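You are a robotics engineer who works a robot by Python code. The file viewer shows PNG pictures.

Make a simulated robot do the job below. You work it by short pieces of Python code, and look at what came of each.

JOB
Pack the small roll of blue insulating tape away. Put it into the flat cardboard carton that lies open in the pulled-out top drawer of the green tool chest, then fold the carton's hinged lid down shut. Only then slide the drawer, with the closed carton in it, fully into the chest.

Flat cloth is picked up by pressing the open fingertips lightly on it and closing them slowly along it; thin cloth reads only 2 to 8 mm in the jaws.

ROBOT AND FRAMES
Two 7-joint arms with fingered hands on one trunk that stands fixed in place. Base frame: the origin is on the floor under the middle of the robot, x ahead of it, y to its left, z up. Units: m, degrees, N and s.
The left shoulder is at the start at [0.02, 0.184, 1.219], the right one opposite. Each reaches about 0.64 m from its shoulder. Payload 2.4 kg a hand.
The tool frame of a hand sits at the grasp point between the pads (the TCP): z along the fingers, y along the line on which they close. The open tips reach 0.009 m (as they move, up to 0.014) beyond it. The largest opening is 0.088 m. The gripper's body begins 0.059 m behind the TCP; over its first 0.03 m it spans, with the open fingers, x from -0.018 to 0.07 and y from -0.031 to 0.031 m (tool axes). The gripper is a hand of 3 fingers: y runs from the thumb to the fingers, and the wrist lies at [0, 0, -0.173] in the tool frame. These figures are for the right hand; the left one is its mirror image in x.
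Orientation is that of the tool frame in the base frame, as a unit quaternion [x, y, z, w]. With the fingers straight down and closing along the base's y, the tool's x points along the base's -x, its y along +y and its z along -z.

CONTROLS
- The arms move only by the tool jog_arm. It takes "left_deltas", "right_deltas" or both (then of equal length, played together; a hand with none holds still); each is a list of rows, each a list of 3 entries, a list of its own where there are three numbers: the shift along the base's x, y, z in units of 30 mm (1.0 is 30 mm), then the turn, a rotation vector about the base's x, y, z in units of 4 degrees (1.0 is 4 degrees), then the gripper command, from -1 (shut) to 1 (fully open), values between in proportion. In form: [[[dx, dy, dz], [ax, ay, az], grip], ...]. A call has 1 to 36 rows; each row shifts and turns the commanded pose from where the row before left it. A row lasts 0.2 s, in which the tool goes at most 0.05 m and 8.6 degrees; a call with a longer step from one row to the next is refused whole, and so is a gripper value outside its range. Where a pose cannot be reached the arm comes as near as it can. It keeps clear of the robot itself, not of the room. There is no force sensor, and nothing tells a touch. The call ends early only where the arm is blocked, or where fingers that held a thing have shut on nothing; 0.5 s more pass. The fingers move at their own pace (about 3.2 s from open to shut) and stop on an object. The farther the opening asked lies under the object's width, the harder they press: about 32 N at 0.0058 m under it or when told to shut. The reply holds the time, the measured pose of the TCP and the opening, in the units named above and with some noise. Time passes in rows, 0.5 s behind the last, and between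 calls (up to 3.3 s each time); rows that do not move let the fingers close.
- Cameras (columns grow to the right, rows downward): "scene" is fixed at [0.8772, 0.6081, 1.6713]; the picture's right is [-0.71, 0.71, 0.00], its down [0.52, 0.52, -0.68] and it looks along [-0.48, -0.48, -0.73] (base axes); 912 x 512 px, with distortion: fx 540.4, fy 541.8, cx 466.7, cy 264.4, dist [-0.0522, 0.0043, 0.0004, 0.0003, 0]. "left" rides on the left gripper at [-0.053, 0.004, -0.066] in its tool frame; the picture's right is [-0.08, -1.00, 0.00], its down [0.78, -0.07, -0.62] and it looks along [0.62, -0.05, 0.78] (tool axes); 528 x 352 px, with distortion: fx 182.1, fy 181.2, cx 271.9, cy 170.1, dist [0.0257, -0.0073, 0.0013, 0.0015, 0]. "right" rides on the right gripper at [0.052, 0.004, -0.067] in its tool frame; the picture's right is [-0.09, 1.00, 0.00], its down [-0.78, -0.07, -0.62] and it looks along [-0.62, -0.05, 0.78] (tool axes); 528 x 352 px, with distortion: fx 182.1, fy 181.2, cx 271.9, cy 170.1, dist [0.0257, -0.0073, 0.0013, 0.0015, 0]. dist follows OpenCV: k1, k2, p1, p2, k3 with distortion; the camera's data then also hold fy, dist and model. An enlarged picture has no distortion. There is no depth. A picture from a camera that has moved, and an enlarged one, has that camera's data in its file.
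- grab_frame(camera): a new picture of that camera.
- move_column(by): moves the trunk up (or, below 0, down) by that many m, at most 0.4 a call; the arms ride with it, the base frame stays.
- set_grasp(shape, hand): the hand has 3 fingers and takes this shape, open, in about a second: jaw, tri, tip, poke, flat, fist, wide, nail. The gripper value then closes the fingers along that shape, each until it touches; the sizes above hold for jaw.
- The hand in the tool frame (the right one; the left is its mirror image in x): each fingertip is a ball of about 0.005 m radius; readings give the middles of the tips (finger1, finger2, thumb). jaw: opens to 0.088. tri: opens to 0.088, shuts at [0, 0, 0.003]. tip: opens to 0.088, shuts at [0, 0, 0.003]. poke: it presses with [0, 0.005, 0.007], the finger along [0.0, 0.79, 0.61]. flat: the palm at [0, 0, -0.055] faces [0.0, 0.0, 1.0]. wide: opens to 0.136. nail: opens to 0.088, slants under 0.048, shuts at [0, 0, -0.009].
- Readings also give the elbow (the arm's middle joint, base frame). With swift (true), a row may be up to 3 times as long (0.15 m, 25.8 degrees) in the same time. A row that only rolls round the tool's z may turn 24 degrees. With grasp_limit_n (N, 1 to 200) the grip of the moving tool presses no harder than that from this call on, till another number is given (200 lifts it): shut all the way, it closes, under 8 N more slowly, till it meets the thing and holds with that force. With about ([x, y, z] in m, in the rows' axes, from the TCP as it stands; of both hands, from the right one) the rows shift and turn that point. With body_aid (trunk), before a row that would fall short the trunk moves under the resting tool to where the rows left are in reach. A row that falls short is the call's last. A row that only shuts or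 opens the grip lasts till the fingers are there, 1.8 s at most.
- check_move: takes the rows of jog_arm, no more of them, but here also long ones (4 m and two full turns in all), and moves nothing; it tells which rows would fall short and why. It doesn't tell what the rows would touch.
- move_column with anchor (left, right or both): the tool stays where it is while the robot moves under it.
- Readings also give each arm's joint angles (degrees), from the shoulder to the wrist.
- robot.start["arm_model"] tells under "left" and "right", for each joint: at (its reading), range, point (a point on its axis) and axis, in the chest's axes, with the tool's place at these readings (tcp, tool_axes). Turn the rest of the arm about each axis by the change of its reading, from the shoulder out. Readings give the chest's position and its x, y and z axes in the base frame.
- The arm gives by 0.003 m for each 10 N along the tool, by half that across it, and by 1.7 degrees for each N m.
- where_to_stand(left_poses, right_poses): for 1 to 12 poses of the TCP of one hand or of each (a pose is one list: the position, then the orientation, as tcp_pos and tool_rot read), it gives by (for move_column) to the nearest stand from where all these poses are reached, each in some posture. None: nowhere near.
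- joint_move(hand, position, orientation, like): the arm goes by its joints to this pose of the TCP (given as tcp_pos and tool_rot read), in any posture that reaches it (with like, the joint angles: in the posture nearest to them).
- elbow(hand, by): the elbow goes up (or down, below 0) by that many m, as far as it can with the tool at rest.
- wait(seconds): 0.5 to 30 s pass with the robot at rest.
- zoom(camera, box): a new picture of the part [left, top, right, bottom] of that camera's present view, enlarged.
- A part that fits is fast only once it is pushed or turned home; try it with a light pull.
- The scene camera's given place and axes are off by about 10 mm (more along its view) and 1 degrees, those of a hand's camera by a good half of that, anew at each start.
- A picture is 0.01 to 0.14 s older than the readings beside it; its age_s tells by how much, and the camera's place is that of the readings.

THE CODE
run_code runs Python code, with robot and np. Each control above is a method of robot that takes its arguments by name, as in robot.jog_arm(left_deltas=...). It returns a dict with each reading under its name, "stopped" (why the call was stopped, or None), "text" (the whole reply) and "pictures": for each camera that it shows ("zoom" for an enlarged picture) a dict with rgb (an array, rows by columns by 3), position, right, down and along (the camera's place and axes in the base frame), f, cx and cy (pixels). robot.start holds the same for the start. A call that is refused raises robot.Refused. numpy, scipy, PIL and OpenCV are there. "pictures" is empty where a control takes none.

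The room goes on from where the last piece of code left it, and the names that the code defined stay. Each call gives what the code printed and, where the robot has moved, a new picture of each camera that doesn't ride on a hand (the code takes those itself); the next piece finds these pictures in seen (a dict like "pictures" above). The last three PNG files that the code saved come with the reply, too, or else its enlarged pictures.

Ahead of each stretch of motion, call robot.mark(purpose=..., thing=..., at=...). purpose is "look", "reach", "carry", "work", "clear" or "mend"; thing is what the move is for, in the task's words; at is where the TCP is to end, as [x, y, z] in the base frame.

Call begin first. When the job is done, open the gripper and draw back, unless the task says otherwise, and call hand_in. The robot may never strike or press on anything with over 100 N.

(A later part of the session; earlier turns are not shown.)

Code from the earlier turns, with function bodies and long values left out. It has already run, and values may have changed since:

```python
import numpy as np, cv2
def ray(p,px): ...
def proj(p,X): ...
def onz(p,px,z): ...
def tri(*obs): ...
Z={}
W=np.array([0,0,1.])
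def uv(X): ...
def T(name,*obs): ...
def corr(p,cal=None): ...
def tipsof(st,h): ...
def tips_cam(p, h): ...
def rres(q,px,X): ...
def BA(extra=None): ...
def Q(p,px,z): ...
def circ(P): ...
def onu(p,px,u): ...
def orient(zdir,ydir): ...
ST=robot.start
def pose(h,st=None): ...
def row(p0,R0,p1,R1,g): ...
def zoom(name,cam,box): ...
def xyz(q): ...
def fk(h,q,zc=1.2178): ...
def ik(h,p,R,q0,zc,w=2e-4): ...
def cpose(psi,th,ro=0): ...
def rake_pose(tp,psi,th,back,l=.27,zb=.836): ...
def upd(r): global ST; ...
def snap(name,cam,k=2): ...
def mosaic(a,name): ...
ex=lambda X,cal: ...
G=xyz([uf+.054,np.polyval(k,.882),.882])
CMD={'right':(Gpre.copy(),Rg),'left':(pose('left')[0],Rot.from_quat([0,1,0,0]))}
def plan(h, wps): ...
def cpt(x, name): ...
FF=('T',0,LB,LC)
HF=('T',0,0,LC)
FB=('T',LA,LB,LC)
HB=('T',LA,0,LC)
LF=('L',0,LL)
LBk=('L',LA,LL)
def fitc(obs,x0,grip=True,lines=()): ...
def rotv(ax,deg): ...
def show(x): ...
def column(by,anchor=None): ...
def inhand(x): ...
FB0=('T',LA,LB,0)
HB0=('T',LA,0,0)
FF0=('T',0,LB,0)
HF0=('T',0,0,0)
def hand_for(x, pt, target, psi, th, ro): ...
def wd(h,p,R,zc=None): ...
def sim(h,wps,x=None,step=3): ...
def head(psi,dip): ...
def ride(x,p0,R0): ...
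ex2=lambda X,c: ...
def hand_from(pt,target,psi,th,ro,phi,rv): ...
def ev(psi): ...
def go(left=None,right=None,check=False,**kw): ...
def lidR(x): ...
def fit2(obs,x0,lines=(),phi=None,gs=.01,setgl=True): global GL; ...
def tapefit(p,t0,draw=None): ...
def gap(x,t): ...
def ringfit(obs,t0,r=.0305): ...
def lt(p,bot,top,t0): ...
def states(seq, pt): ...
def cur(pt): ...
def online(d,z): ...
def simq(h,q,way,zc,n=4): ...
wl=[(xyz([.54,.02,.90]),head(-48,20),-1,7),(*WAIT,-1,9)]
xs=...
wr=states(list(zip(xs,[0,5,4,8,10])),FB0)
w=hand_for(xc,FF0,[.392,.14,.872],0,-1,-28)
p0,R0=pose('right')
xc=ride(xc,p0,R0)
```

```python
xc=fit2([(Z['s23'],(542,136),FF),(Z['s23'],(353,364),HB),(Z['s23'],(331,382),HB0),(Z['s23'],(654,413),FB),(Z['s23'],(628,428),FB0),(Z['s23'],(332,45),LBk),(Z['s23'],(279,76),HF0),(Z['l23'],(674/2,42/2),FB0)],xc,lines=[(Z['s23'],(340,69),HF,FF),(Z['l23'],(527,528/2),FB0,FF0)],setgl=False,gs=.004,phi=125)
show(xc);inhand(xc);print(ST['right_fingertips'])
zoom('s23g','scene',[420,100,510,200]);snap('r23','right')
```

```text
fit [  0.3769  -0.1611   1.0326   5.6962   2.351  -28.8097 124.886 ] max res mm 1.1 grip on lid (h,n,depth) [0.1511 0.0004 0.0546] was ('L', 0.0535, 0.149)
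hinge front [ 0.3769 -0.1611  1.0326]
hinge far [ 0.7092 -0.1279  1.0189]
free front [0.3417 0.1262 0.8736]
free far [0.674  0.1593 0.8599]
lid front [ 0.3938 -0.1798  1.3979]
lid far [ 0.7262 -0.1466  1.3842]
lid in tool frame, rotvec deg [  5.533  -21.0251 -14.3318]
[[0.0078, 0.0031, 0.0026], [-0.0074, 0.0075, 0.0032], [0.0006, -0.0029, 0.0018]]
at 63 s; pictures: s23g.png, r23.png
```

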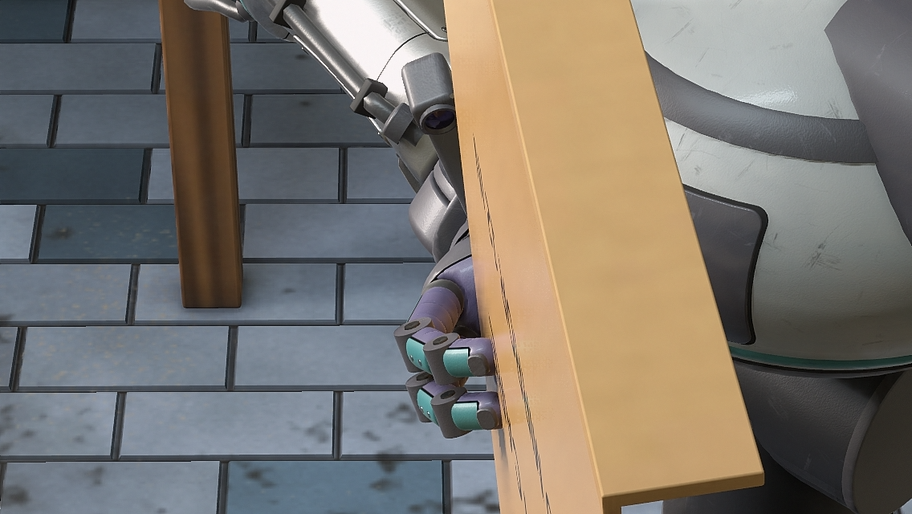

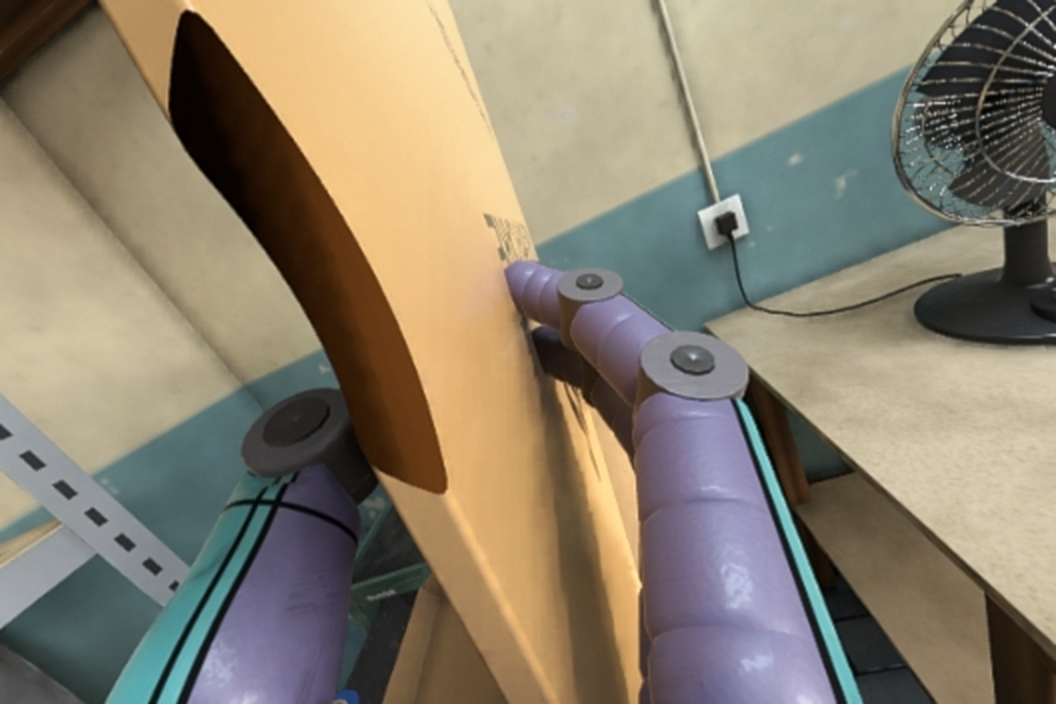

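```python
w1=hand_for(xc,FF0,[.416,.14,.838],-4.5,0,-28.5);w2=hand_for(xc,FF0,[.432,.142,.755],-6.5,-1.5,-28.5)
for w in (w1,w2): print(uv(w[0]),wd('right',*w))
wr=[(*w1,-1,4),(*w2,-1,3)];sim('right',wr,xc,1)
p0,R0=pose('right');go(right=wr);xc=ride(xc,p0,R0)
zoom('s24','scene',[400,200,720,500]);snap('l24','left');print(ST['right_fingertips'])
```

```text
[ 0.4475 -0.1553  1.1742] 0.412
[ 0.4444 -0.1532  1.0925] 0.408
0 [ 0.442 -0.157  1.2  ] 0.406 [121. -12.  75.  70.   3.  46.  52.] 0.0 FB[0.696 0.146 0.853] FF[0.362 0.128 0.863] HB[ 0.716 -0.143  1.012] LB[ 0.728 -0.161  1.378]
1 [ 0.444 -0.157  1.191] 0.408 [121. -14.  74.  70.   3.  49.  52.] 0.0 FB[0.714 0.136 0.848] FF[0.38  0.133 0.854] HB[ 0.72  -0.153  1.007] LB[ 0.728 -0.174  1.372]
2 [ 0.446 -0.156  1.183] 0.41 [119. -16.  74.  69.   3.  53.  52.] 0.0 FB[0.732 0.125 0.843] FF[0.398 0.137 0.846] HB[ 0.723 -0.164  1.001] LB[ 0.726 -0.186  1.367]
3 [ 0.448 -0.155  1.174] 0.412 [118. -18.  73.  67.   3.  56.  51.] 0.0 FB[0.749 0.114 0.838] FF[0.416 0.14  0.838] HB[ 0.726 -0.176  0.996] LB[ 0.725 -0.198  1.361]
4 [ 0.446 -0.155  1.147] 0.409 [115. -19.  71.  69.  -0.  61.  54.] 0.0 FB[0.754 0.111 0.813] FF[0.421 0.141 0.81 ] HB[ 0.727 -0.178  0.971] LB[ 0.722 -0.2    1.336]
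5 [ 0.445 -0.154  1.12 ] 0.407 [111. -20.  68.  70.  -3.  65.  56.] 0.0 FB[0.759 0.107 0.788] FF[0.427 0.141 0.783] HB[ 0.727 -0.181  0.946] LB[ 0.718 -0.202  1.312]
6 [ 0.444 -0.153  1.092] 0.408 [108. -22.  65.  70.  -6.  68.  59.] 0.0 FB[0.764 0.104 0.764] FF[0.432 0.142 0.755] HB[ 0.727 -0.184  0.921] LB[ 0.715 -0.205  1.287]
t 65.4 stopped None chest [-0.0003, -0.0002, 1.0518]
left uvz [0.5617 0.252  0.8707] w 0.0545 q [149.8, 53.5, -64.6, 100.5, 122.1, -54.0, -64.0] elbow [0.3401 0.211  1.1509]
right uvz [ 0.4444 -0.1515  1.0906] w 0.0003 q [106.1, -21.0, 66.7, 69.9, -8.1, 67.6, 56.8] elbow [ 0.1097 -0.2143  1.1005]
right err mm [-0.0117  1.717  -1.8783] deg 0.4
[[0.0087, 0.0039, 0.0027], [-0.0084, 0.0062, 0.0032], [0.0006, -0.0029, 0.0018]]
at 65 s; pictures: scene, s24.png, l24.png
```

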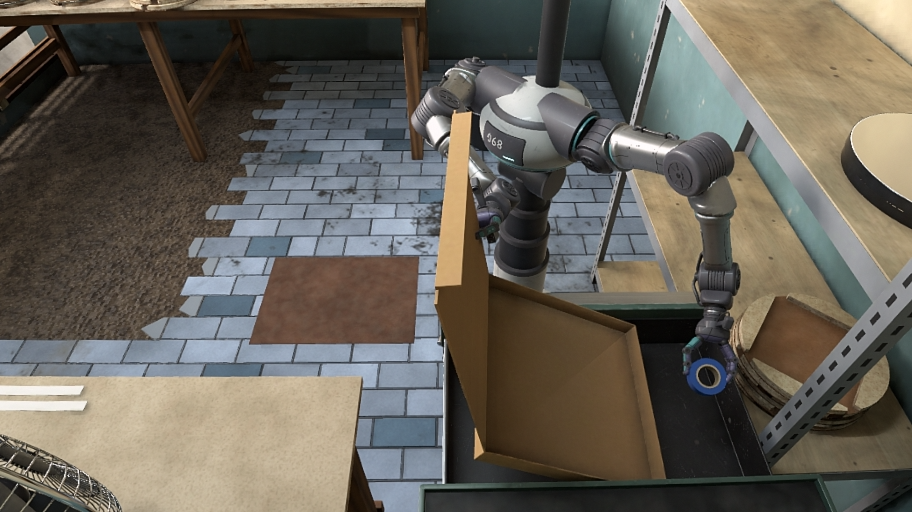

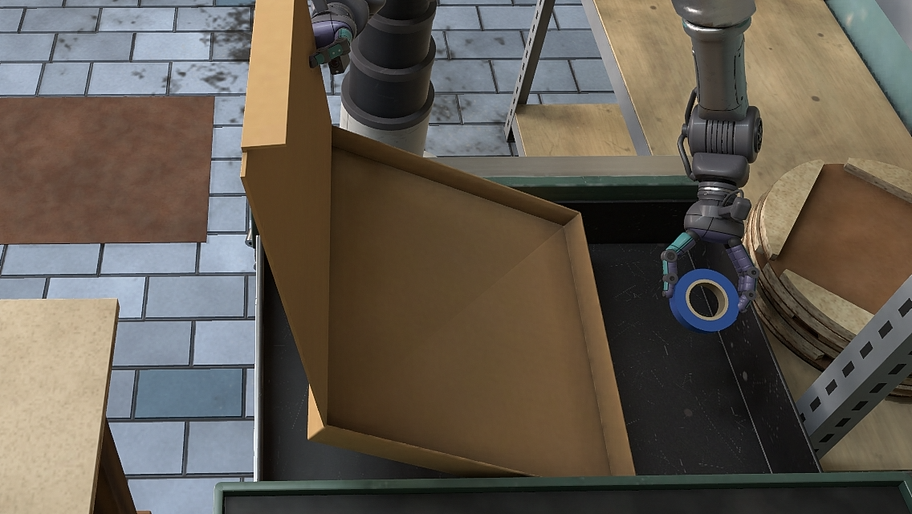

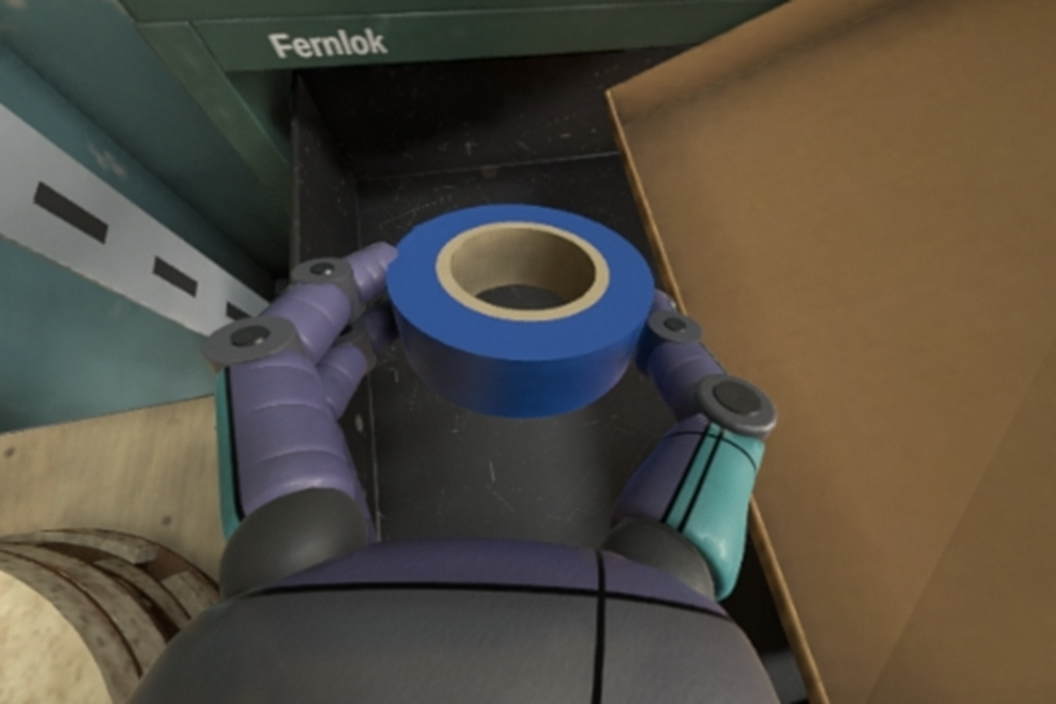

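```python
xc=fit2([(Z['s24'],(581,213),FF),(Z['s24'],(331,124),HF),(Z['s24'],(325,425),HB),(Z['s24'],(308,440),HB0),(Z['s24'],(242,178),LBk),(Z['l24'],(607/2,91/2),FB)],xc,lines=[(Z['s24'],(635,474),FB,FF),(Z['s24'],(535,475),HB,FB),(Z['l24'],(815/2,700/2),FB,FF)],setgl=False,gs=.004,phi=125)
show(xc);inhand(xc)
print('hand z axis',uv(pose('right')[1].apply([0,0,1])),'x axis',uv(pose('right')[1].apply([1,0,0])))
print('panel corner',Q(Z['s24'],(252,180),.82),'lock',uv(tri((corr(Z['l17']),(14/2,345/2)),(corr(Z['l9']),(305/2,229/2)),(corr(Z['r2a']),(226,178)))[0]))
```

```text
fit [  0.3847  -0.1362   0.914   -3.5594   1.2385 -24.8754 124.5922] max res mm 1.7 grip on lid (h,n,depth) [ 0.1506 -0.0002  0.0567] was ('L', 0.0535, 0.149)
hinge front [ 0.3847 -0.1362  0.914 ]
hinge far [ 0.7183 -0.1569  0.9067]
free front [0.4003 0.163  0.7751]
free far [0.7339 0.1423 0.7679]
lid front [ 0.3898 -0.1802  1.2776]
lid far [ 0.7234 -0.2009  1.2704]
lid in tool frame, rotvec deg [  6.9136 -24.2093 -10.5883]
hand z axis [ 0.8976 -0.2753  0.3444] x axis [-0.417  -0.2765  0.8658]
panel corner [ 0.3617 -0.2131  0.82  ] lock [ 0.7294 -0.1895  0.8335]
at 65 s; pictures: none, as the robot has not moved
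```

```python
GL=('L',.0555,.1505)
xs=[cur(HF0),[.387,-.143,.848,-2.5,.5,-25,124.5,7,-24,-11],[.388,-.163,.785,-2,0,-14,115,7,-23,-3],[.387,-.167,.755,-1.5,0,-8.5,110,6,-19,-2]]
wr=states(list(zip(xs,[0,3,4,2])),HF0);sim('right',wr,None,1);go(right=wr)
xc=np.array(xs[-1][:7],float)
zoom('s25','scene',[400,200,720,500]);snap('l25','left');snap('r25','right');print(ST['right_fingertips'])
```

```text
0 [ 0.443 -0.153  1.069] 0.408 [103. -22.  64.  70. -11.  70.  60.] 0.0 elbow [ 0.111 -0.216  1.088]
1 [ 0.443 -0.155  1.047] 0.41 [100. -22.  61.  68. -14.  70.  62.] 0.0 elbow [ 0.113 -0.215  1.075]
2 [ 0.444 -0.157  1.025] 0.414 [ 96. -23.  59.  66. -17.  71.  64.] 0.0 elbow [ 0.115 -0.214  1.059]
3 [ 0.443 -0.164  1.01 ] 0.417 [ 94. -23.  56.  65. -19.  71.  65.] 0.0 elbow [ 0.114 -0.216  1.051]
4 [ 0.443 -0.171  0.995] 0.42 [ 92. -23.  53.  63. -21.  71.  67.] 0.0 elbow [ 0.114 -0.216  1.042]
5 [ 0.443 -0.178  0.98 ] 0.424 [ 89. -23.  51.  61. -23.  70.  68.] 0.0 elbow [ 0.113 -0.217  1.033]
6 [ 0.443 -0.186  0.964] 0.428 [ 87. -23.  48.  58. -24.  70.  69.] 0.0 elbow [ 0.112 -0.216  1.022]
7 [ 0.442 -0.19   0.949] 0.429 [ 86. -22.  46.  57. -25.  68.  71.] 0.0 elbow [ 0.111 -0.219  1.017]
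8 [ 0.442 -0.194  0.935] 0.43 [ 84. -22.  45.  56. -26.  66.  72.] 0.0 elbow [ 0.109 -0.221  1.012]
t 67.7 stopped None chest [0.0014, 0.0003, 1.0497]
left uvz [0.5618 0.2519 0.8709] w 0.0545 q [149.9, 53.2, -64.8, 100.6, 122.0, -54.0, -63.8] elbow [0.3403 0.2115 1.1506]
right uvz [ 0.4408 -0.1919  0.9334] w 0.0003 q [79.5, -17.2, 56.0, 57.6, -35.6, 63.3, 64.9] elbow [ 0.1015 -0.2319  0.9941]
right err mm [-1.0106  1.7476 -1.1469] deg 0.2
[[0.0076, 0.005, 0.0034], [-0.0081, 0.0049, 0.0019], [0.0006, -0.0029, 0.0018]]
at 68 s; pictures: scene, s25.png, l25.png, r25.png
```

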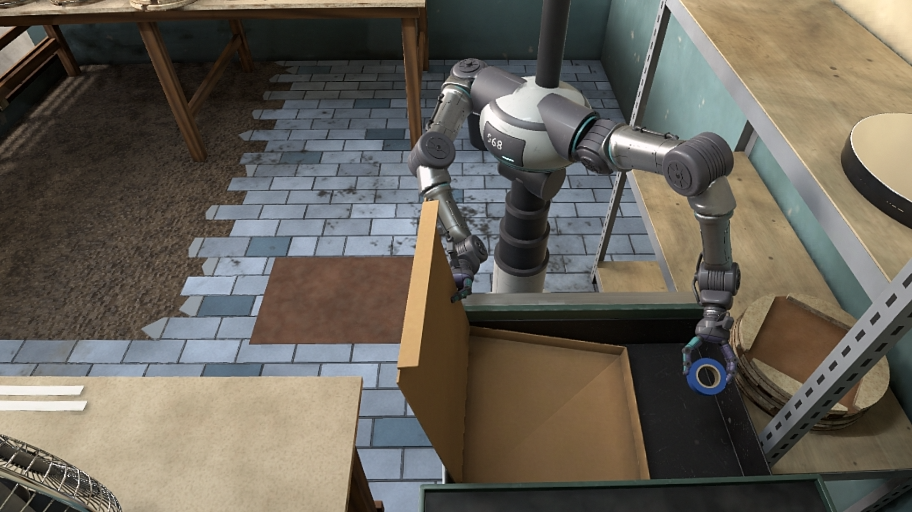

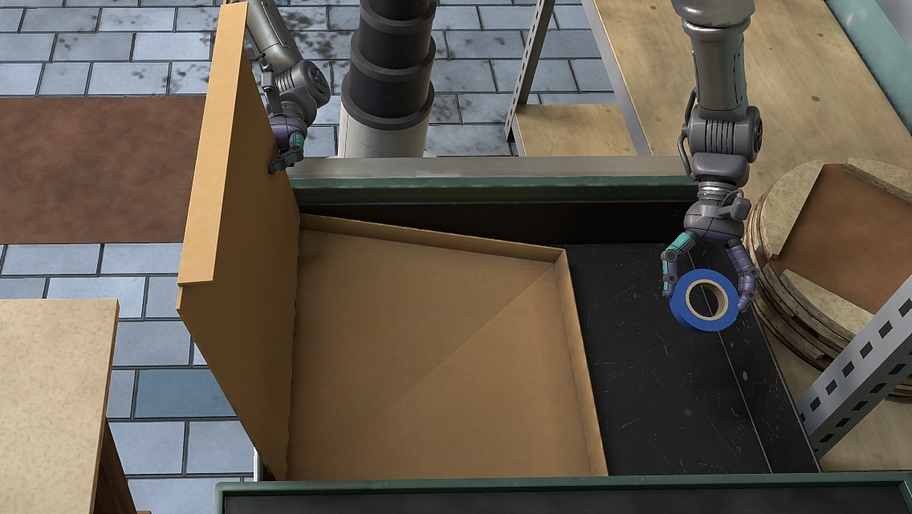

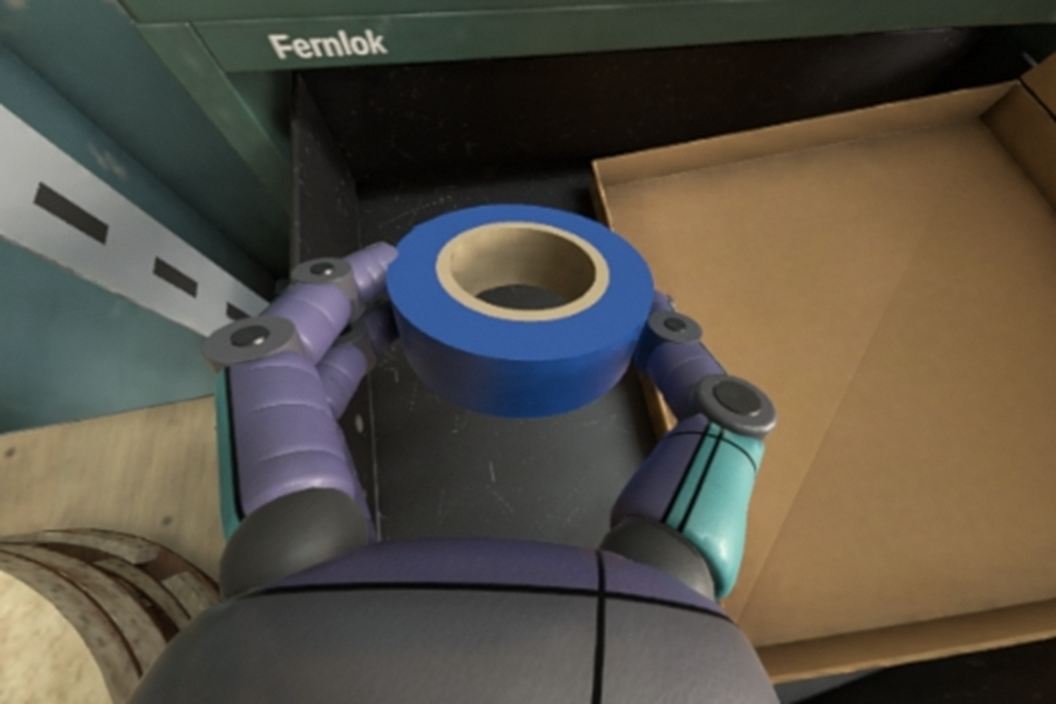

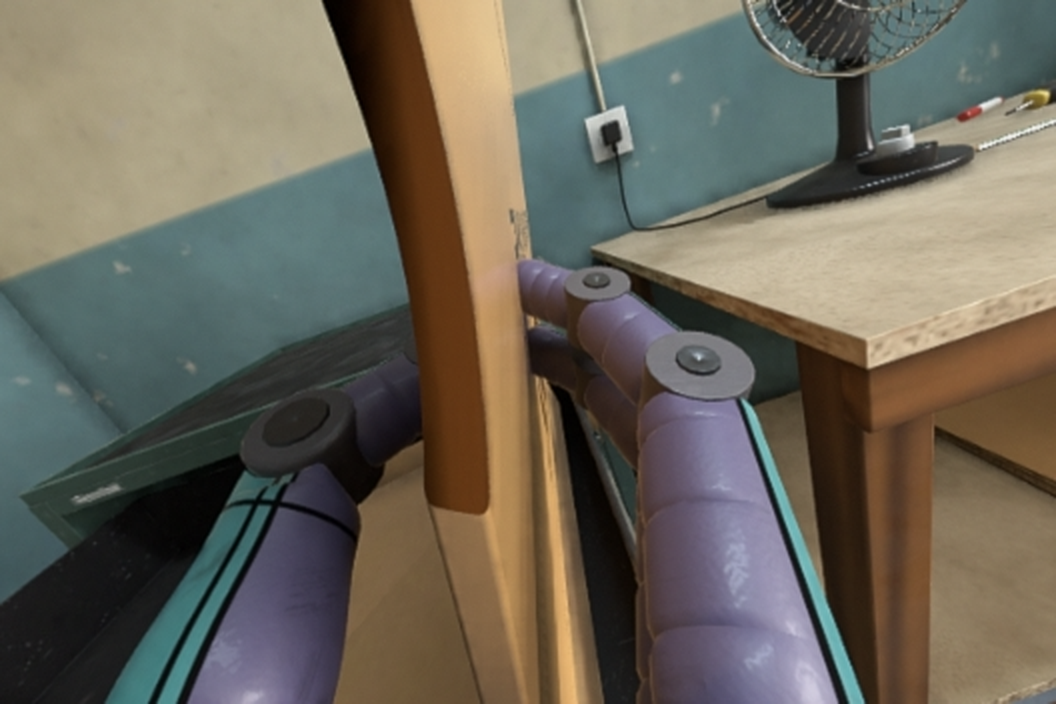

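```python
xc=fit2([(Z['s25'],(565,249),FF),(Z['s25'],(300,213),HF),(Z['s25'],(177,311),LBk),(Z['l25'],(593/2,160/2),FB),(Z['l25'],(1018/2,80/2),HB)],xc,lines=[(Z['s25'],(608,475),FB,FF),(Z['s25'],(287,479),HB,HF),(Z['s25'],(220,5),LF,LBk)],setgl=False,gs=.004)
show(xc);inhand(xc)
xs=[cur(HF0),[.388,-.165,.728,-2,0,-4,106,4,-12,0],[.389,-.168,.7065,-.5,0,0,103,2,-6,0]]
wr=states(list(zip(xs,[0,4,4])),HF0);sim('right',wr,None,2)
for w in wr[3::2]: print('box',[uv(w[0]+w[1].apply(b)).round(3) for b in ([-.046,0,-.067],[-.044,0,-.103])])
go(right=wr)
xc=np.array(xs[-1][:7],float)
zoom('s26','scene',[400,200,720,500]);snap('l26','left');print(ST['right_fingertips'])
```

```text
fit [  0.388   -0.1608   0.7579  -3.5273   0.0865  -8.8745 111.8298] max res mm 2.4 grip on lid (h,n,depth) [ 0.1472 -0.0002  0.0544] was ('L', 0.0555, 0.1505)
hinge front [ 0.388  -0.1608  0.7579]
hinge far [ 0.7216 -0.1813  0.7574]
free front [0.408  0.1649 0.707 ]
free far [0.7416 0.1443 0.7065]
lid front [ 0.3841 -0.2317  1.1205]
lid far [ 0.7178 -0.2523  1.12  ]
lid in tool frame, rotvec deg [  3.7764 -18.6875  -0.6428]
1 [ 0.442 -0.194  0.922] 0.428 [ 80. -16.  55.  58. -35.  60.  65.] 0.0 elbow [ 0.1   -0.236  0.995]
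3 [ 0.442 -0.196  0.908] 0.428 [ 79. -16.  54.  58. -35.  57.  65.] 0.0 elbow [ 0.099 -0.238  0.993]
5 [ 0.443 -0.199  0.897] 0.429 [ 80. -15.  53.  57. -36.  53.  68.] 0.0 elbow [ 0.097 -0.242  0.993]
7 [ 0.444 -0.202  0.886] 0.43 [ 80. -14.  51.  56. -38.  49.  72.] 0.0 elbow [ 0.096 -0.245  0.993]
box [array([ 0.387, -0.178,  0.851]), array([ 0.352, -0.173,  0.846])]
box [array([ 0.385, -0.183,  0.843]), array([ 0.349, -0.179,  0.84 ])]
box [array([ 0.383, -0.188,  0.835]), array([ 0.347, -0.186,  0.833])]
t 69.8 stopped None chest [0.0013, 0.0002, 1.0497]
left uvz [0.5617 0.2519 0.8709] w 0.0545 q [149.9, 53.2, -64.8, 100.6, 122.0, -54.0, -63.8] elbow [0.3403 0.2115 1.1506]
right uvz [ 0.4436 -0.1993  0.8858] w 0.0005 q [79.7, -14.1, 51.7, 57.1, -37.8, 49.0, 71.1] elbow [ 0.0962 -0.2473  0.9908]
right err mm [-0.6344  3.0048  0.2329] deg 0.4
[[0.0079, 0.004, 0.0017], [-0.0081, 0.0049, 0.0019], [0.0006, -0.0029, 0.0018]]
at 70 s; pictures: scene, s26.png, l26.png
```

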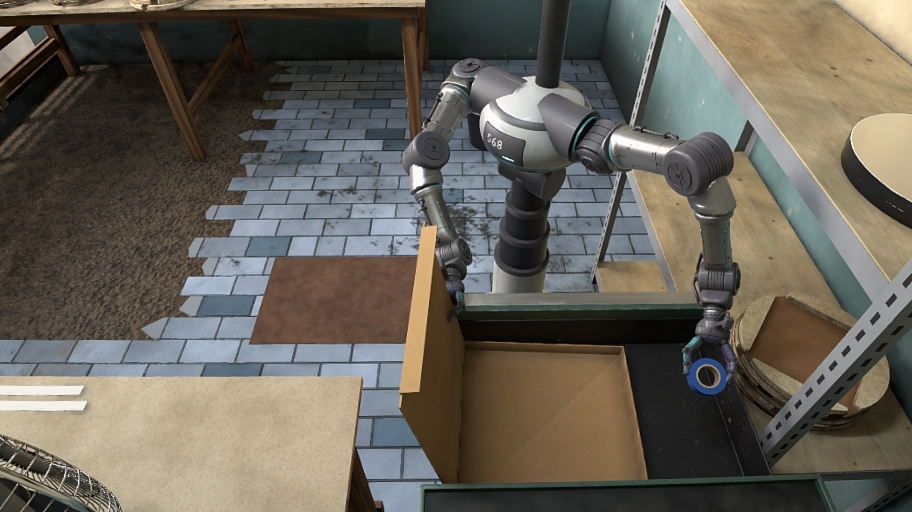

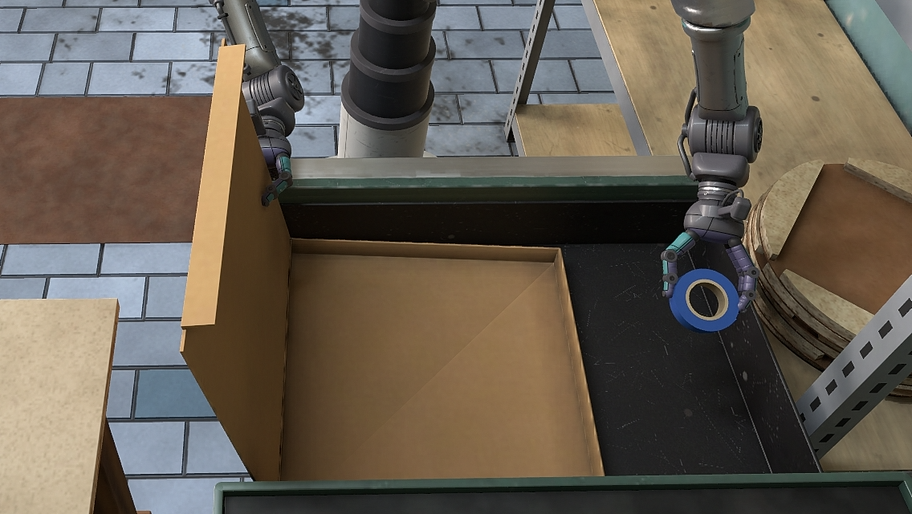

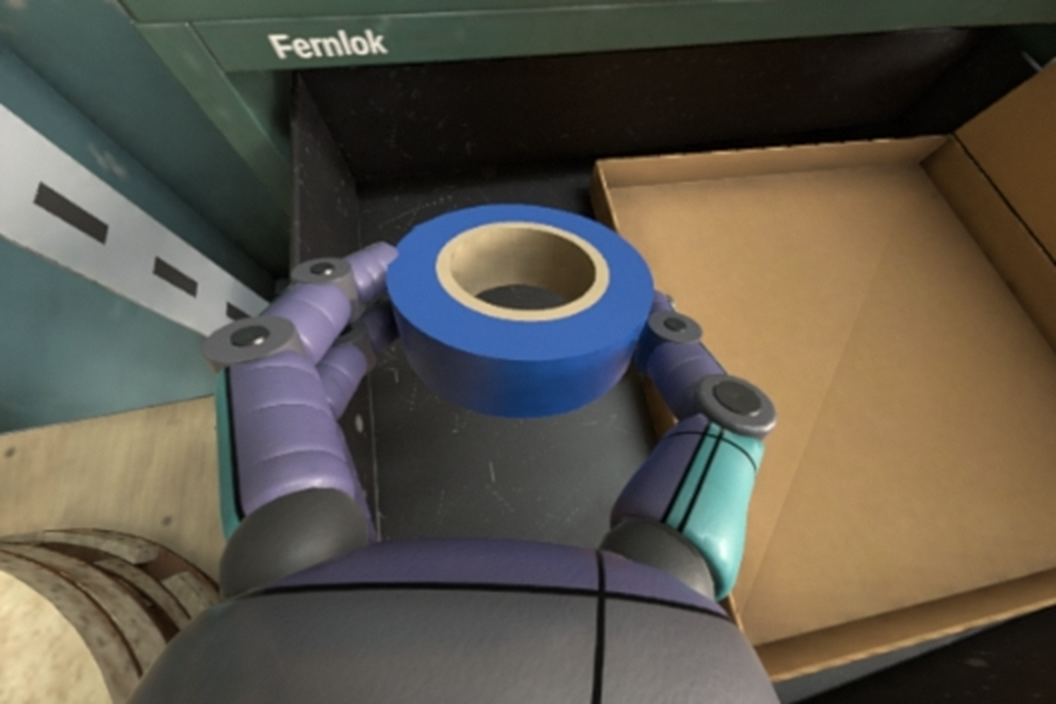

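```python
xc=fit2([(Z['s26'],(561,248),FF),(Z['s26'],(291,238),HF),(Z['s26'],(181,352),LBk),(Z['s26'],(224,39),LF),(Z['l26'],(597/2,159/2),FB),(Z['l26'],(952/2,134/2),HB)],xc,lines=[(Z['s26'],(604,475),FB,FF),(Z['s26'],(280,479),HB,HF)],setgl=False,gs=.004)
show(xc);inhand(xc)
PL=xyz([.56,.0,.727])
wl=[(xyz([.56,.07,.80]),head(-48,29),-1,8),(xyz([.56,.01,.745]),head(-55,27),-1,4),(PL,head(-55,27),-1,3),(None,None,-1,1),(None,None,.8,1)]
sim('left',wl,step=2)
robot.mark(purpose='carry',thing='blue tape',at=list(map(float,PL)))
go(left=wl)
zoom('s27','scene',[400,200,720,500]);snap('l27','left')
```

```text
fit [  0.3901  -0.1656   0.7084  -3.2398   0.4372   0.0482 101.4267] max res mm 1.7 grip on lid (h,n,depth) [0.1486 0.0011 0.0539] was ('L', 0.0555, 0.1505)
hinge front [ 0.3901 -0.1656  0.7084]
hinge far [ 0.7238 -0.1845  0.7059]
free front [0.4088 0.1641 0.7087]
free far [0.7425 0.1452 0.7062]
lid front [ 0.3891 -0.2331  1.0732]
lid far [ 0.7228 -0.252   1.0707]
lid in tool frame, rotvec deg [-0.9335 -5.5467 -1.6812]
1 [0.56  0.205 0.852] 0.333 [148.  56. -57. 101. 119. -53. -70.] 0.0 elbow [0.346 0.213 1.141]
3 [0.56  0.16  0.835] 0.338 [144.  59. -47.  99. 116. -51. -75.] 0.0 elbow [0.352 0.213 1.126]
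5 [0.56  0.115 0.817] 0.347 [137.  62. -34.  96. 110. -47. -78.] 0.0 elbow [0.358 0.211 1.107]
7 [0.56 0.07 0.8 ] 0.361 [124.  62. -18.  91. 105. -45. -78.] 0.0 elbow [0.368 0.198 1.086]
9 [0.56  0.04  0.772] 0.378 [106.  59.  -4.  84. 106. -48. -78.] 0.0 elbow [0.378 0.174 1.058]
11 [0.56  0.01  0.745] 0.398 [ 91.  53.   5.  75. 108. -51. -75.] 0.0 elbow [0.383 0.145 1.027]
13 [0.56  0.003 0.733] 0.404 [ 87.  50.   7.  71. 110. -52. -74.] 0.0 elbow [0.382 0.137 1.015]
15 [ 0.56  -0.     0.727] 0.408 [ 84.  49.   8.  70. 111. -52. -74.] 0.0 elbow [0.382 0.133 1.009]
16 [ 0.56  -0.     0.727] 0.408 [ 84.  49.   8.  70. 111. -52. -74.] 0.0 elbow [0.382 0.133 1.009]
t 74.4 stopped None chest [0.0014, 0.0002, 1.0497]
left uvz [0.5588 0.0022 0.7278] w 0.0796 q [84.1, 52.2, 12.2, 69.9, 108.0, -49.8, -75.2] elbow [0.3788 0.1414 1.0097]
right uvz [ 0.4439 -0.1995  0.8862] w 0.0003 q [79.8, -14.1, 51.7, 57.0, -37.7, 49.0, 71.0] elbow [ 0.0962 -0.2473  0.9908]
left err mm [-1.1735  2.192   0.8   ] deg 0.2
at 74 s; pictures: scene, s27.png, l27.png
```

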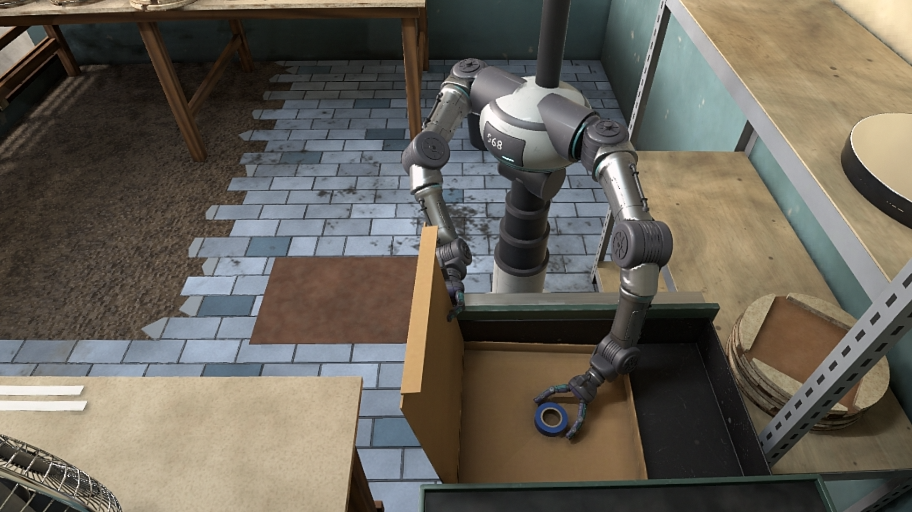

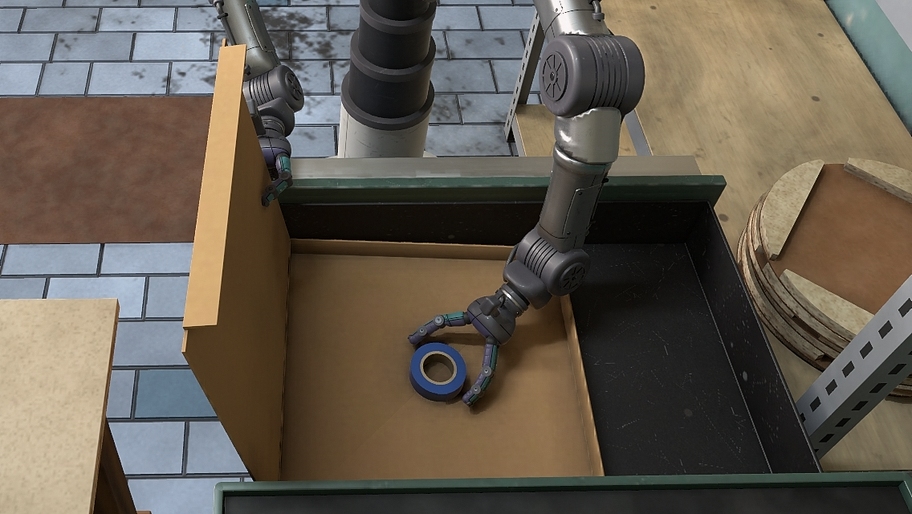

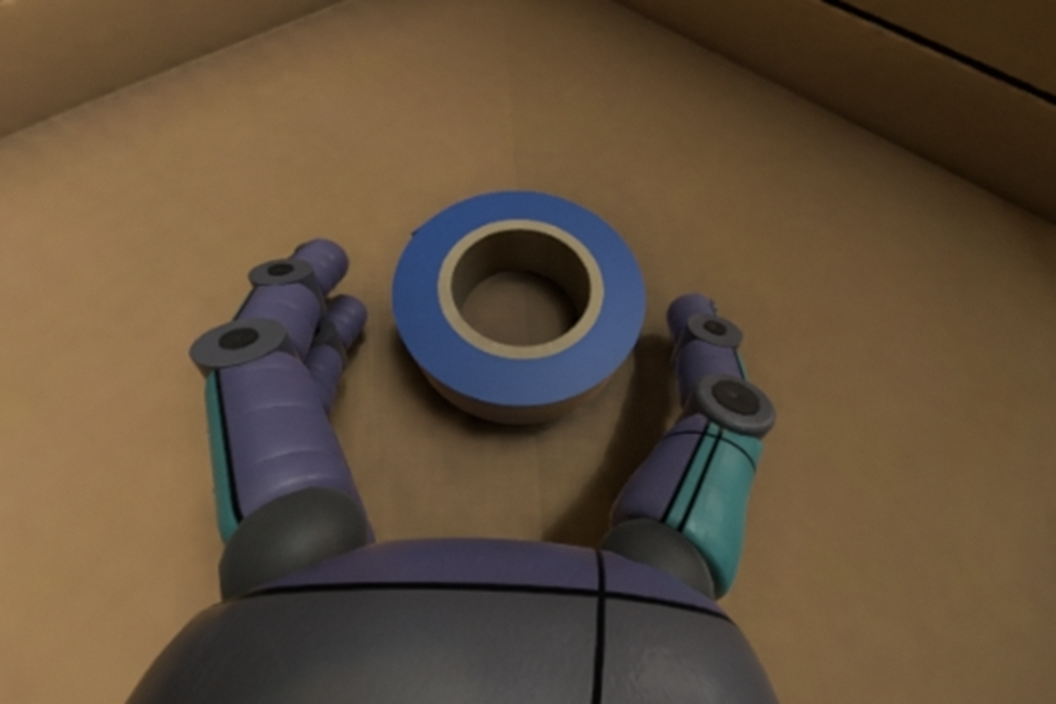

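```python
xs=[cur(HF0),[.386,-.167,.7065,-1,0,0,85,-3,1,0],[.383,-.168,.7062,1,0,0,65,-5,5,0]]
wr=[(None,None,-1,7)]+states(list(zip(xs,[0,5,6])),HF0);sim('right',wr,None,6)
for w in wr[-5::2]: print('box',[uv(w[0]+w[1].apply(b)).round(3) for b in ([-.046,-.011,-.067],[-.044,-.011,-.103])])
wl=[(xyz([.55,.02,.775]),head(-55,27),.8,3),(xyz([.55,.02,.93]),head(-52,14),-1,8),(xyz([.55,-.012,1.003]),head(-50,10),-1,6)]
sim('left',wl,step=2);go(left=wl,right=wr,check=True)
```

```text
5 [ 0.444 -0.202  0.886] 0.43 [ 79. -14.  52.  56. -38.  49.  72.] 0.0 elbow [ 0.095 -0.245  0.992]
11 [ 0.442 -0.155  0.889] 0.416 [ 88. -18.  47.  65. -27.  47.  52.] 0.0 elbow [ 0.106 -0.236  1.024]
17 [ 0.437 -0.103  0.875] 0.413 [ 85. -22.  52.  67. -18.  45.  19.] 0.0 elbow [ 0.111 -0.218  1.016]
box [array([ 0.371, -0.139,  0.843]), array([ 0.335, -0.14 ,  0.846])]
box [array([ 0.369, -0.128,  0.84 ]), array([ 0.333, -0.129,  0.845])]
box [array([ 0.366, -0.117,  0.837]), array([ 0.331, -0.118,  0.843])]
1 [0.553 0.013 0.759] 0.385 [ 98.  58.   6.  81. 105. -47. -79.] 0.0 elbow [0.38  0.166 1.041]
3 [0.55  0.02  0.794] 0.364 [114.  62.  -4.  89. 103. -45. -82.] 0.0 elbow [0.374 0.187 1.07 ]
5 [0.55  0.02  0.833] 0.347 [129.  62. -14.  96. 104. -45. -83.] 0.0 elbow [0.366 0.199 1.096]
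7 [0.55  0.02  0.872] 0.332 [141.  59. -24. 102. 106. -47. -83.] 0.0 elbow [0.358 0.201 1.123]
9 [0.55  0.02  0.911] 0.319 [150.  55. -31. 106. 107. -50. -81.] 0.0 elbow [0.347 0.202 1.149]
11 [0.55  0.015 0.942] 0.31 [156.  51. -34. 109. 109. -50. -80.] 0.0 elbow [0.337 0.199 1.169]
13 [0.55  0.004 0.967] 0.303 [159.  47. -34. 111. 113. -49. -80.] 0.0 elbow [0.329 0.195 1.184]
15 [ 0.55  -0.007  0.991] 0.298 [162.  44. -33. 113. 116. -47. -80.] 0.0 elbow [0.32  0.19  1.197]
16 [ 0.55  -0.012  1.003] 0.296 [163.  42. -32. 114. 117. -46. -79.] 0.0 elbow [0.316 0.188 1.203]
every row is in reach
left fingertips at the last pose, as now bent (base frame): [[0.406, 0.425, 1.011], [0.403, 0.424, 0.996], [0.395, 0.335, 1.003]]
right fingertips at the last pose, as now bent (base frame): [[0.382, 0.239, 0.884], [0.388, 0.233, 0.87], [0.379, 0.24, 0.874]]
at 74 s; pictures: scene
```

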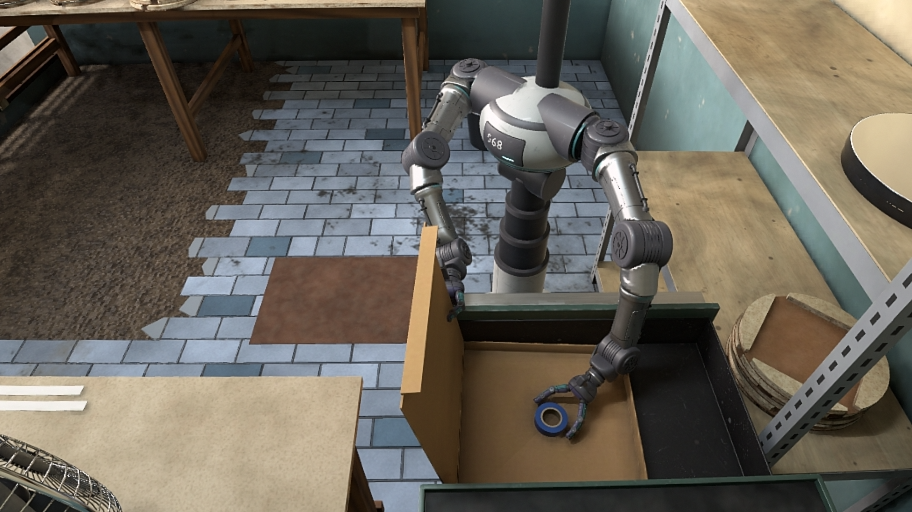

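```python
wl[-1]=(xyz([.55,.002,1.005]),head(-50,10),-1,6)
robot.mark(purpose='work',thing='carton\'s hinged lid (fold it shut)',at=list(map(float,wr[-1][0])))
go(left=wl,right=wr);xc=np.array(xs[-1][:7],float)
zoom('s28','scene',[400,200,720,500]);snap('l28','left');snap('r28','right');print(ST['right_fingertips'])
print(proj(corr(Z['s28']),[cpt(xc,n) for n in [FF,HF,HB,FB,LF,LBk]]))
```

```text
t 78.5 stopped None chest [0.0009, 0.001, 1.0481]
left uvz [0.5513 0.0023 1.0049] w 0.0002 q [156.2, 32.3, -39.0, 113.6, 117.3, -58.9, -69.1] elbow [0.3125 0.1461 1.2174]
right uvz [ 0.4365 -0.1016  0.8758] w 0.0002 q [84.3, -21.4, 54.2, 67.1, -18.3, 44.8, 16.9] elbow [ 0.1101 -0.2169  1.0122]
left err mm [ 1.2604  0.2627 -0.1   ] deg 0.2
right err mm [-0.8845  1.8258  0.7763] deg 0.4
[[0.0079, 0.004, 0.0017], [-0.0078, 0.004, 0.0026], [-0.0005, -0.0033, 0.0021]]
[[552.8334 227.942 ]
 [289.7626 234.3122]
 [300.0339 510.6269]
 [629.1594 499.801 ]
 [433.3413  50.8184]
 [495.0757 354.076 ]]
at 78 s; pictures: scene, s28.png, l28.png, r28.png
```

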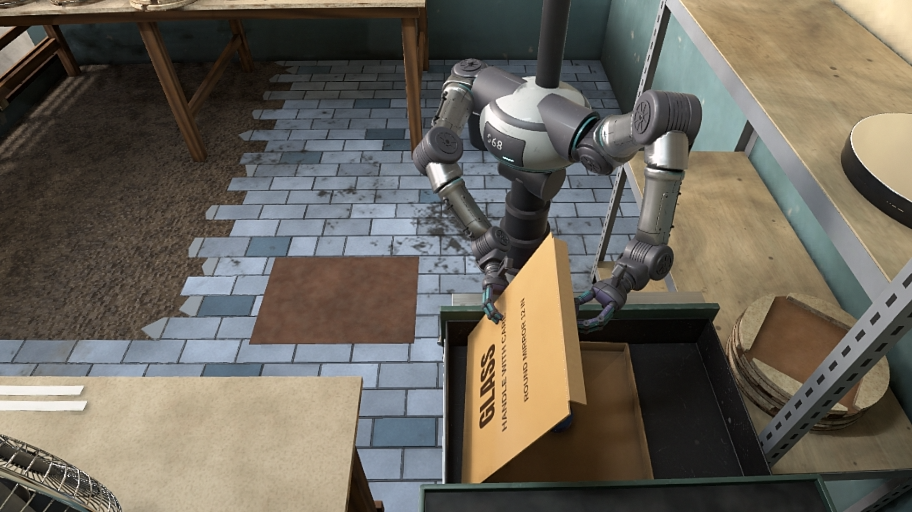

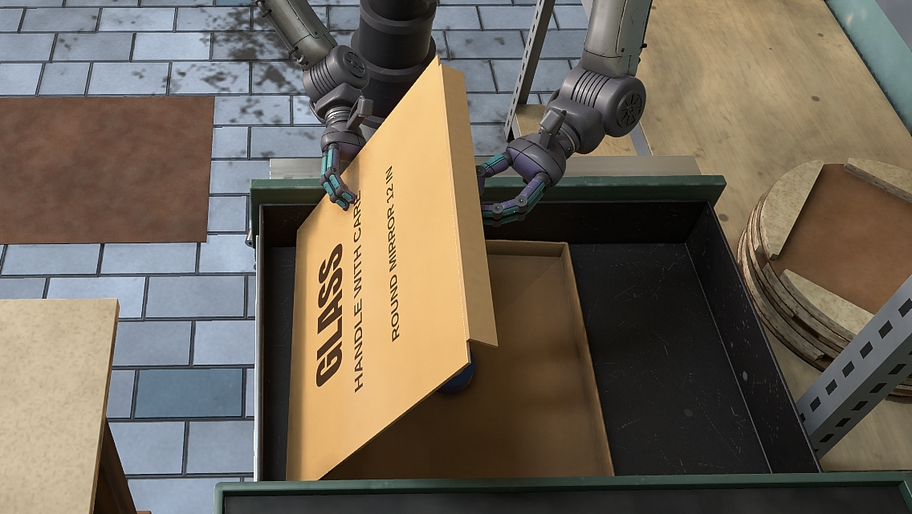

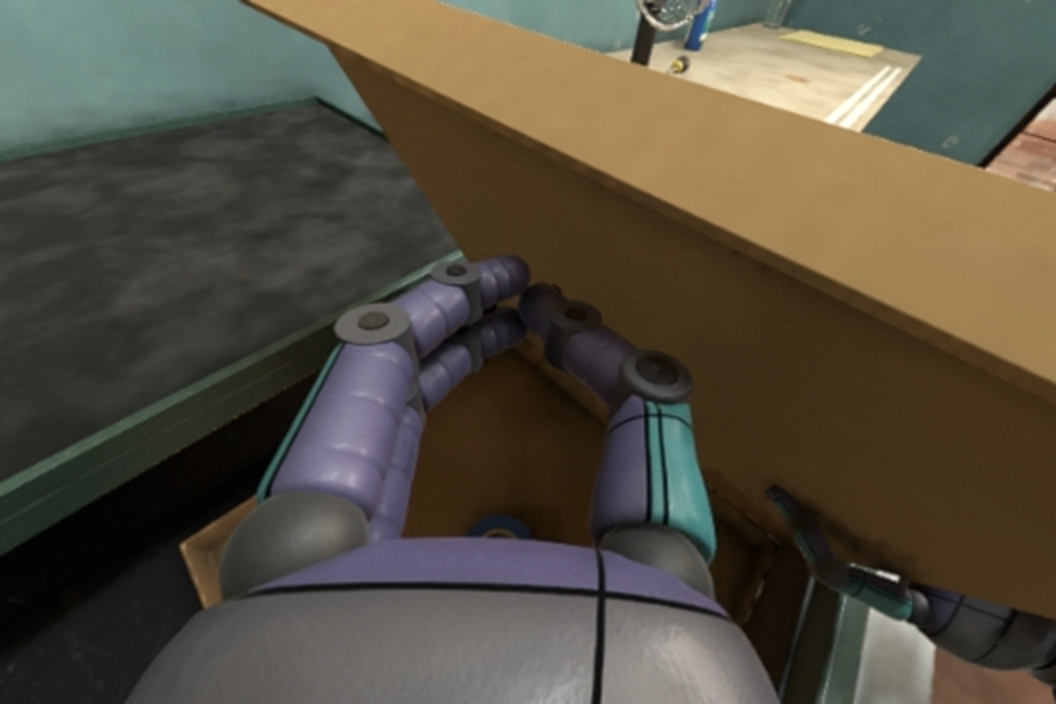

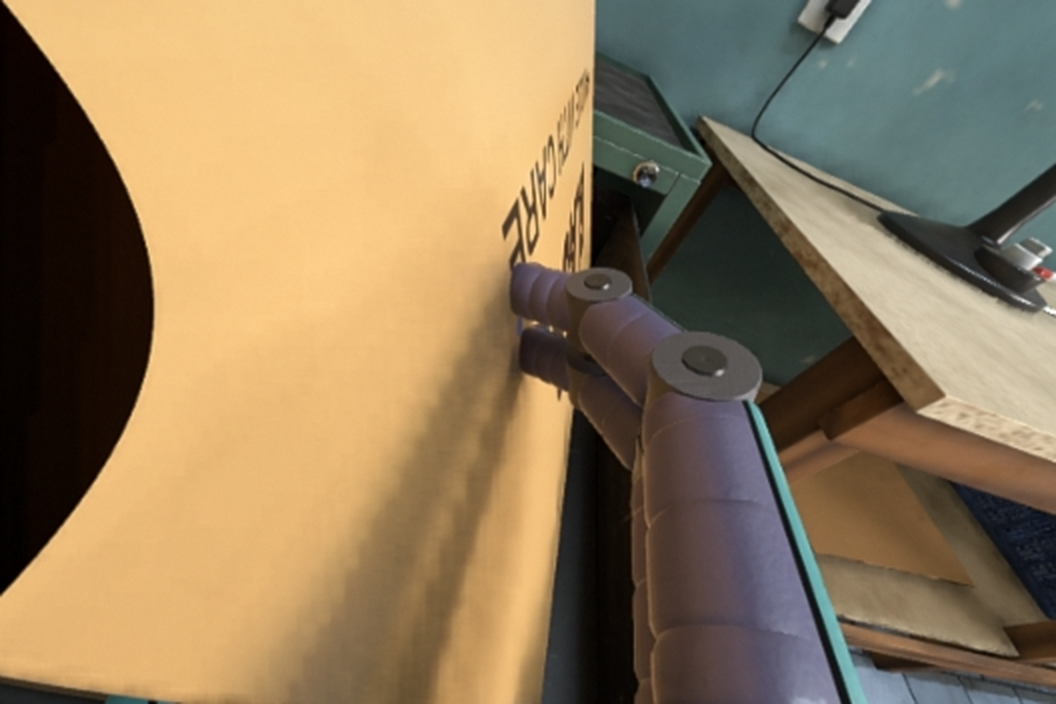

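```python
xc=fit2([(Z['s28'],(568,242),FF),(Z['s28'],(298,231),HF),(Z['s28'],(470,362),LBk),(Z['s28'],(438,56),LF),(Z['l28'],(180/2,546/2),FB)],xc,lines=[(Z['s28'],(614,475),FB,FF),(Z['s28'],(287,479),HB,HF),(Z['s28'],(320,479),HB,LBk),(Z['l28'],(462/2,252/2),HB,LBk)],setgl=False,gs=.004)
show(xc);inhand(xc)
print('far free corner on plane',Q(Z['l28'],(180/2,546/2),.738),'front',Q(Z['s28'],(568,242),.738),Q(Z['s28'],(298,231),.740))
print('chest edge',[Q(Z['l28'],np.array(a)/2,.8588) for a in [(0,503),(325,345)]],Q(Z['s28'],(614,476),.8588))
```

```text
fit [ 0.3791 -0.1555  0.7055 -3.2036  0.2387  0.4295 66.0874] max res mm 2.3 grip on lid (h,n,depth) [0.1495 0.0025 0.0536] was ('L', 0.0555, 0.1505)
hinge front [ 0.3791 -0.1555  0.7055]
hinge far [ 0.7128 -0.1742  0.7041]
free front [0.3975 0.1742 0.708 ]
free far [0.7313 0.1555 0.7066]
lid front [ 0.388  -0.0209  1.049 ]
lid far [ 0.7218 -0.0396  1.0476]
lid in tool frame, rotvec deg [-8.6904  3.2074  1.387 ]
far free corner on plane [0.7314 0.1583 0.738 ] front [0.3983 0.1767 0.738 ] [ 0.3791 -0.1577  0.74  ]
chest edge [array([0.7302, 0.1671, 0.8588]), array([0.7175, 0.0134, 0.8588])] [0.7343 0.1152 0.8588]
at 78 s; pictures: none, as the robot has not moved
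```

```python
p,R=CMD['right'];go(right=[(p+xyz([.0005,.004,0]),rotv(W,6.5)*R,-1,3)])
zoom('s29','scene',[400,200,720,500]);snap('l29','left');print(ST['right_fingertips'])
```

```text
t 79.4 stopped None chest [-0.0003, -0.0004, 1.0494]
left uvz [0.551  0.0022 1.0047] w 0.0002 q [155.9, 32.6, -38.9, 113.6, 117.4, -59.1, -69.4] elbow [0.3121 0.1505 1.2152]
right uvz [ 0.4359 -0.0971  0.8745] w 0.0002 q [81.5, -17.7, 58.0, 66.4, -28.8, 36.9, 18.4] elbow [ 0.103  -0.2318  1.0034]
right err mm [-1.9502  2.3513 -0.5237] deg 0.3
[[0.0079, 0.004, 0.0017], [-0.0078, 0.004, 0.0026], [0.0007, -0.0038, 0.0026]]
at 79 s; pictures: scene, s29.png, l29.png
```

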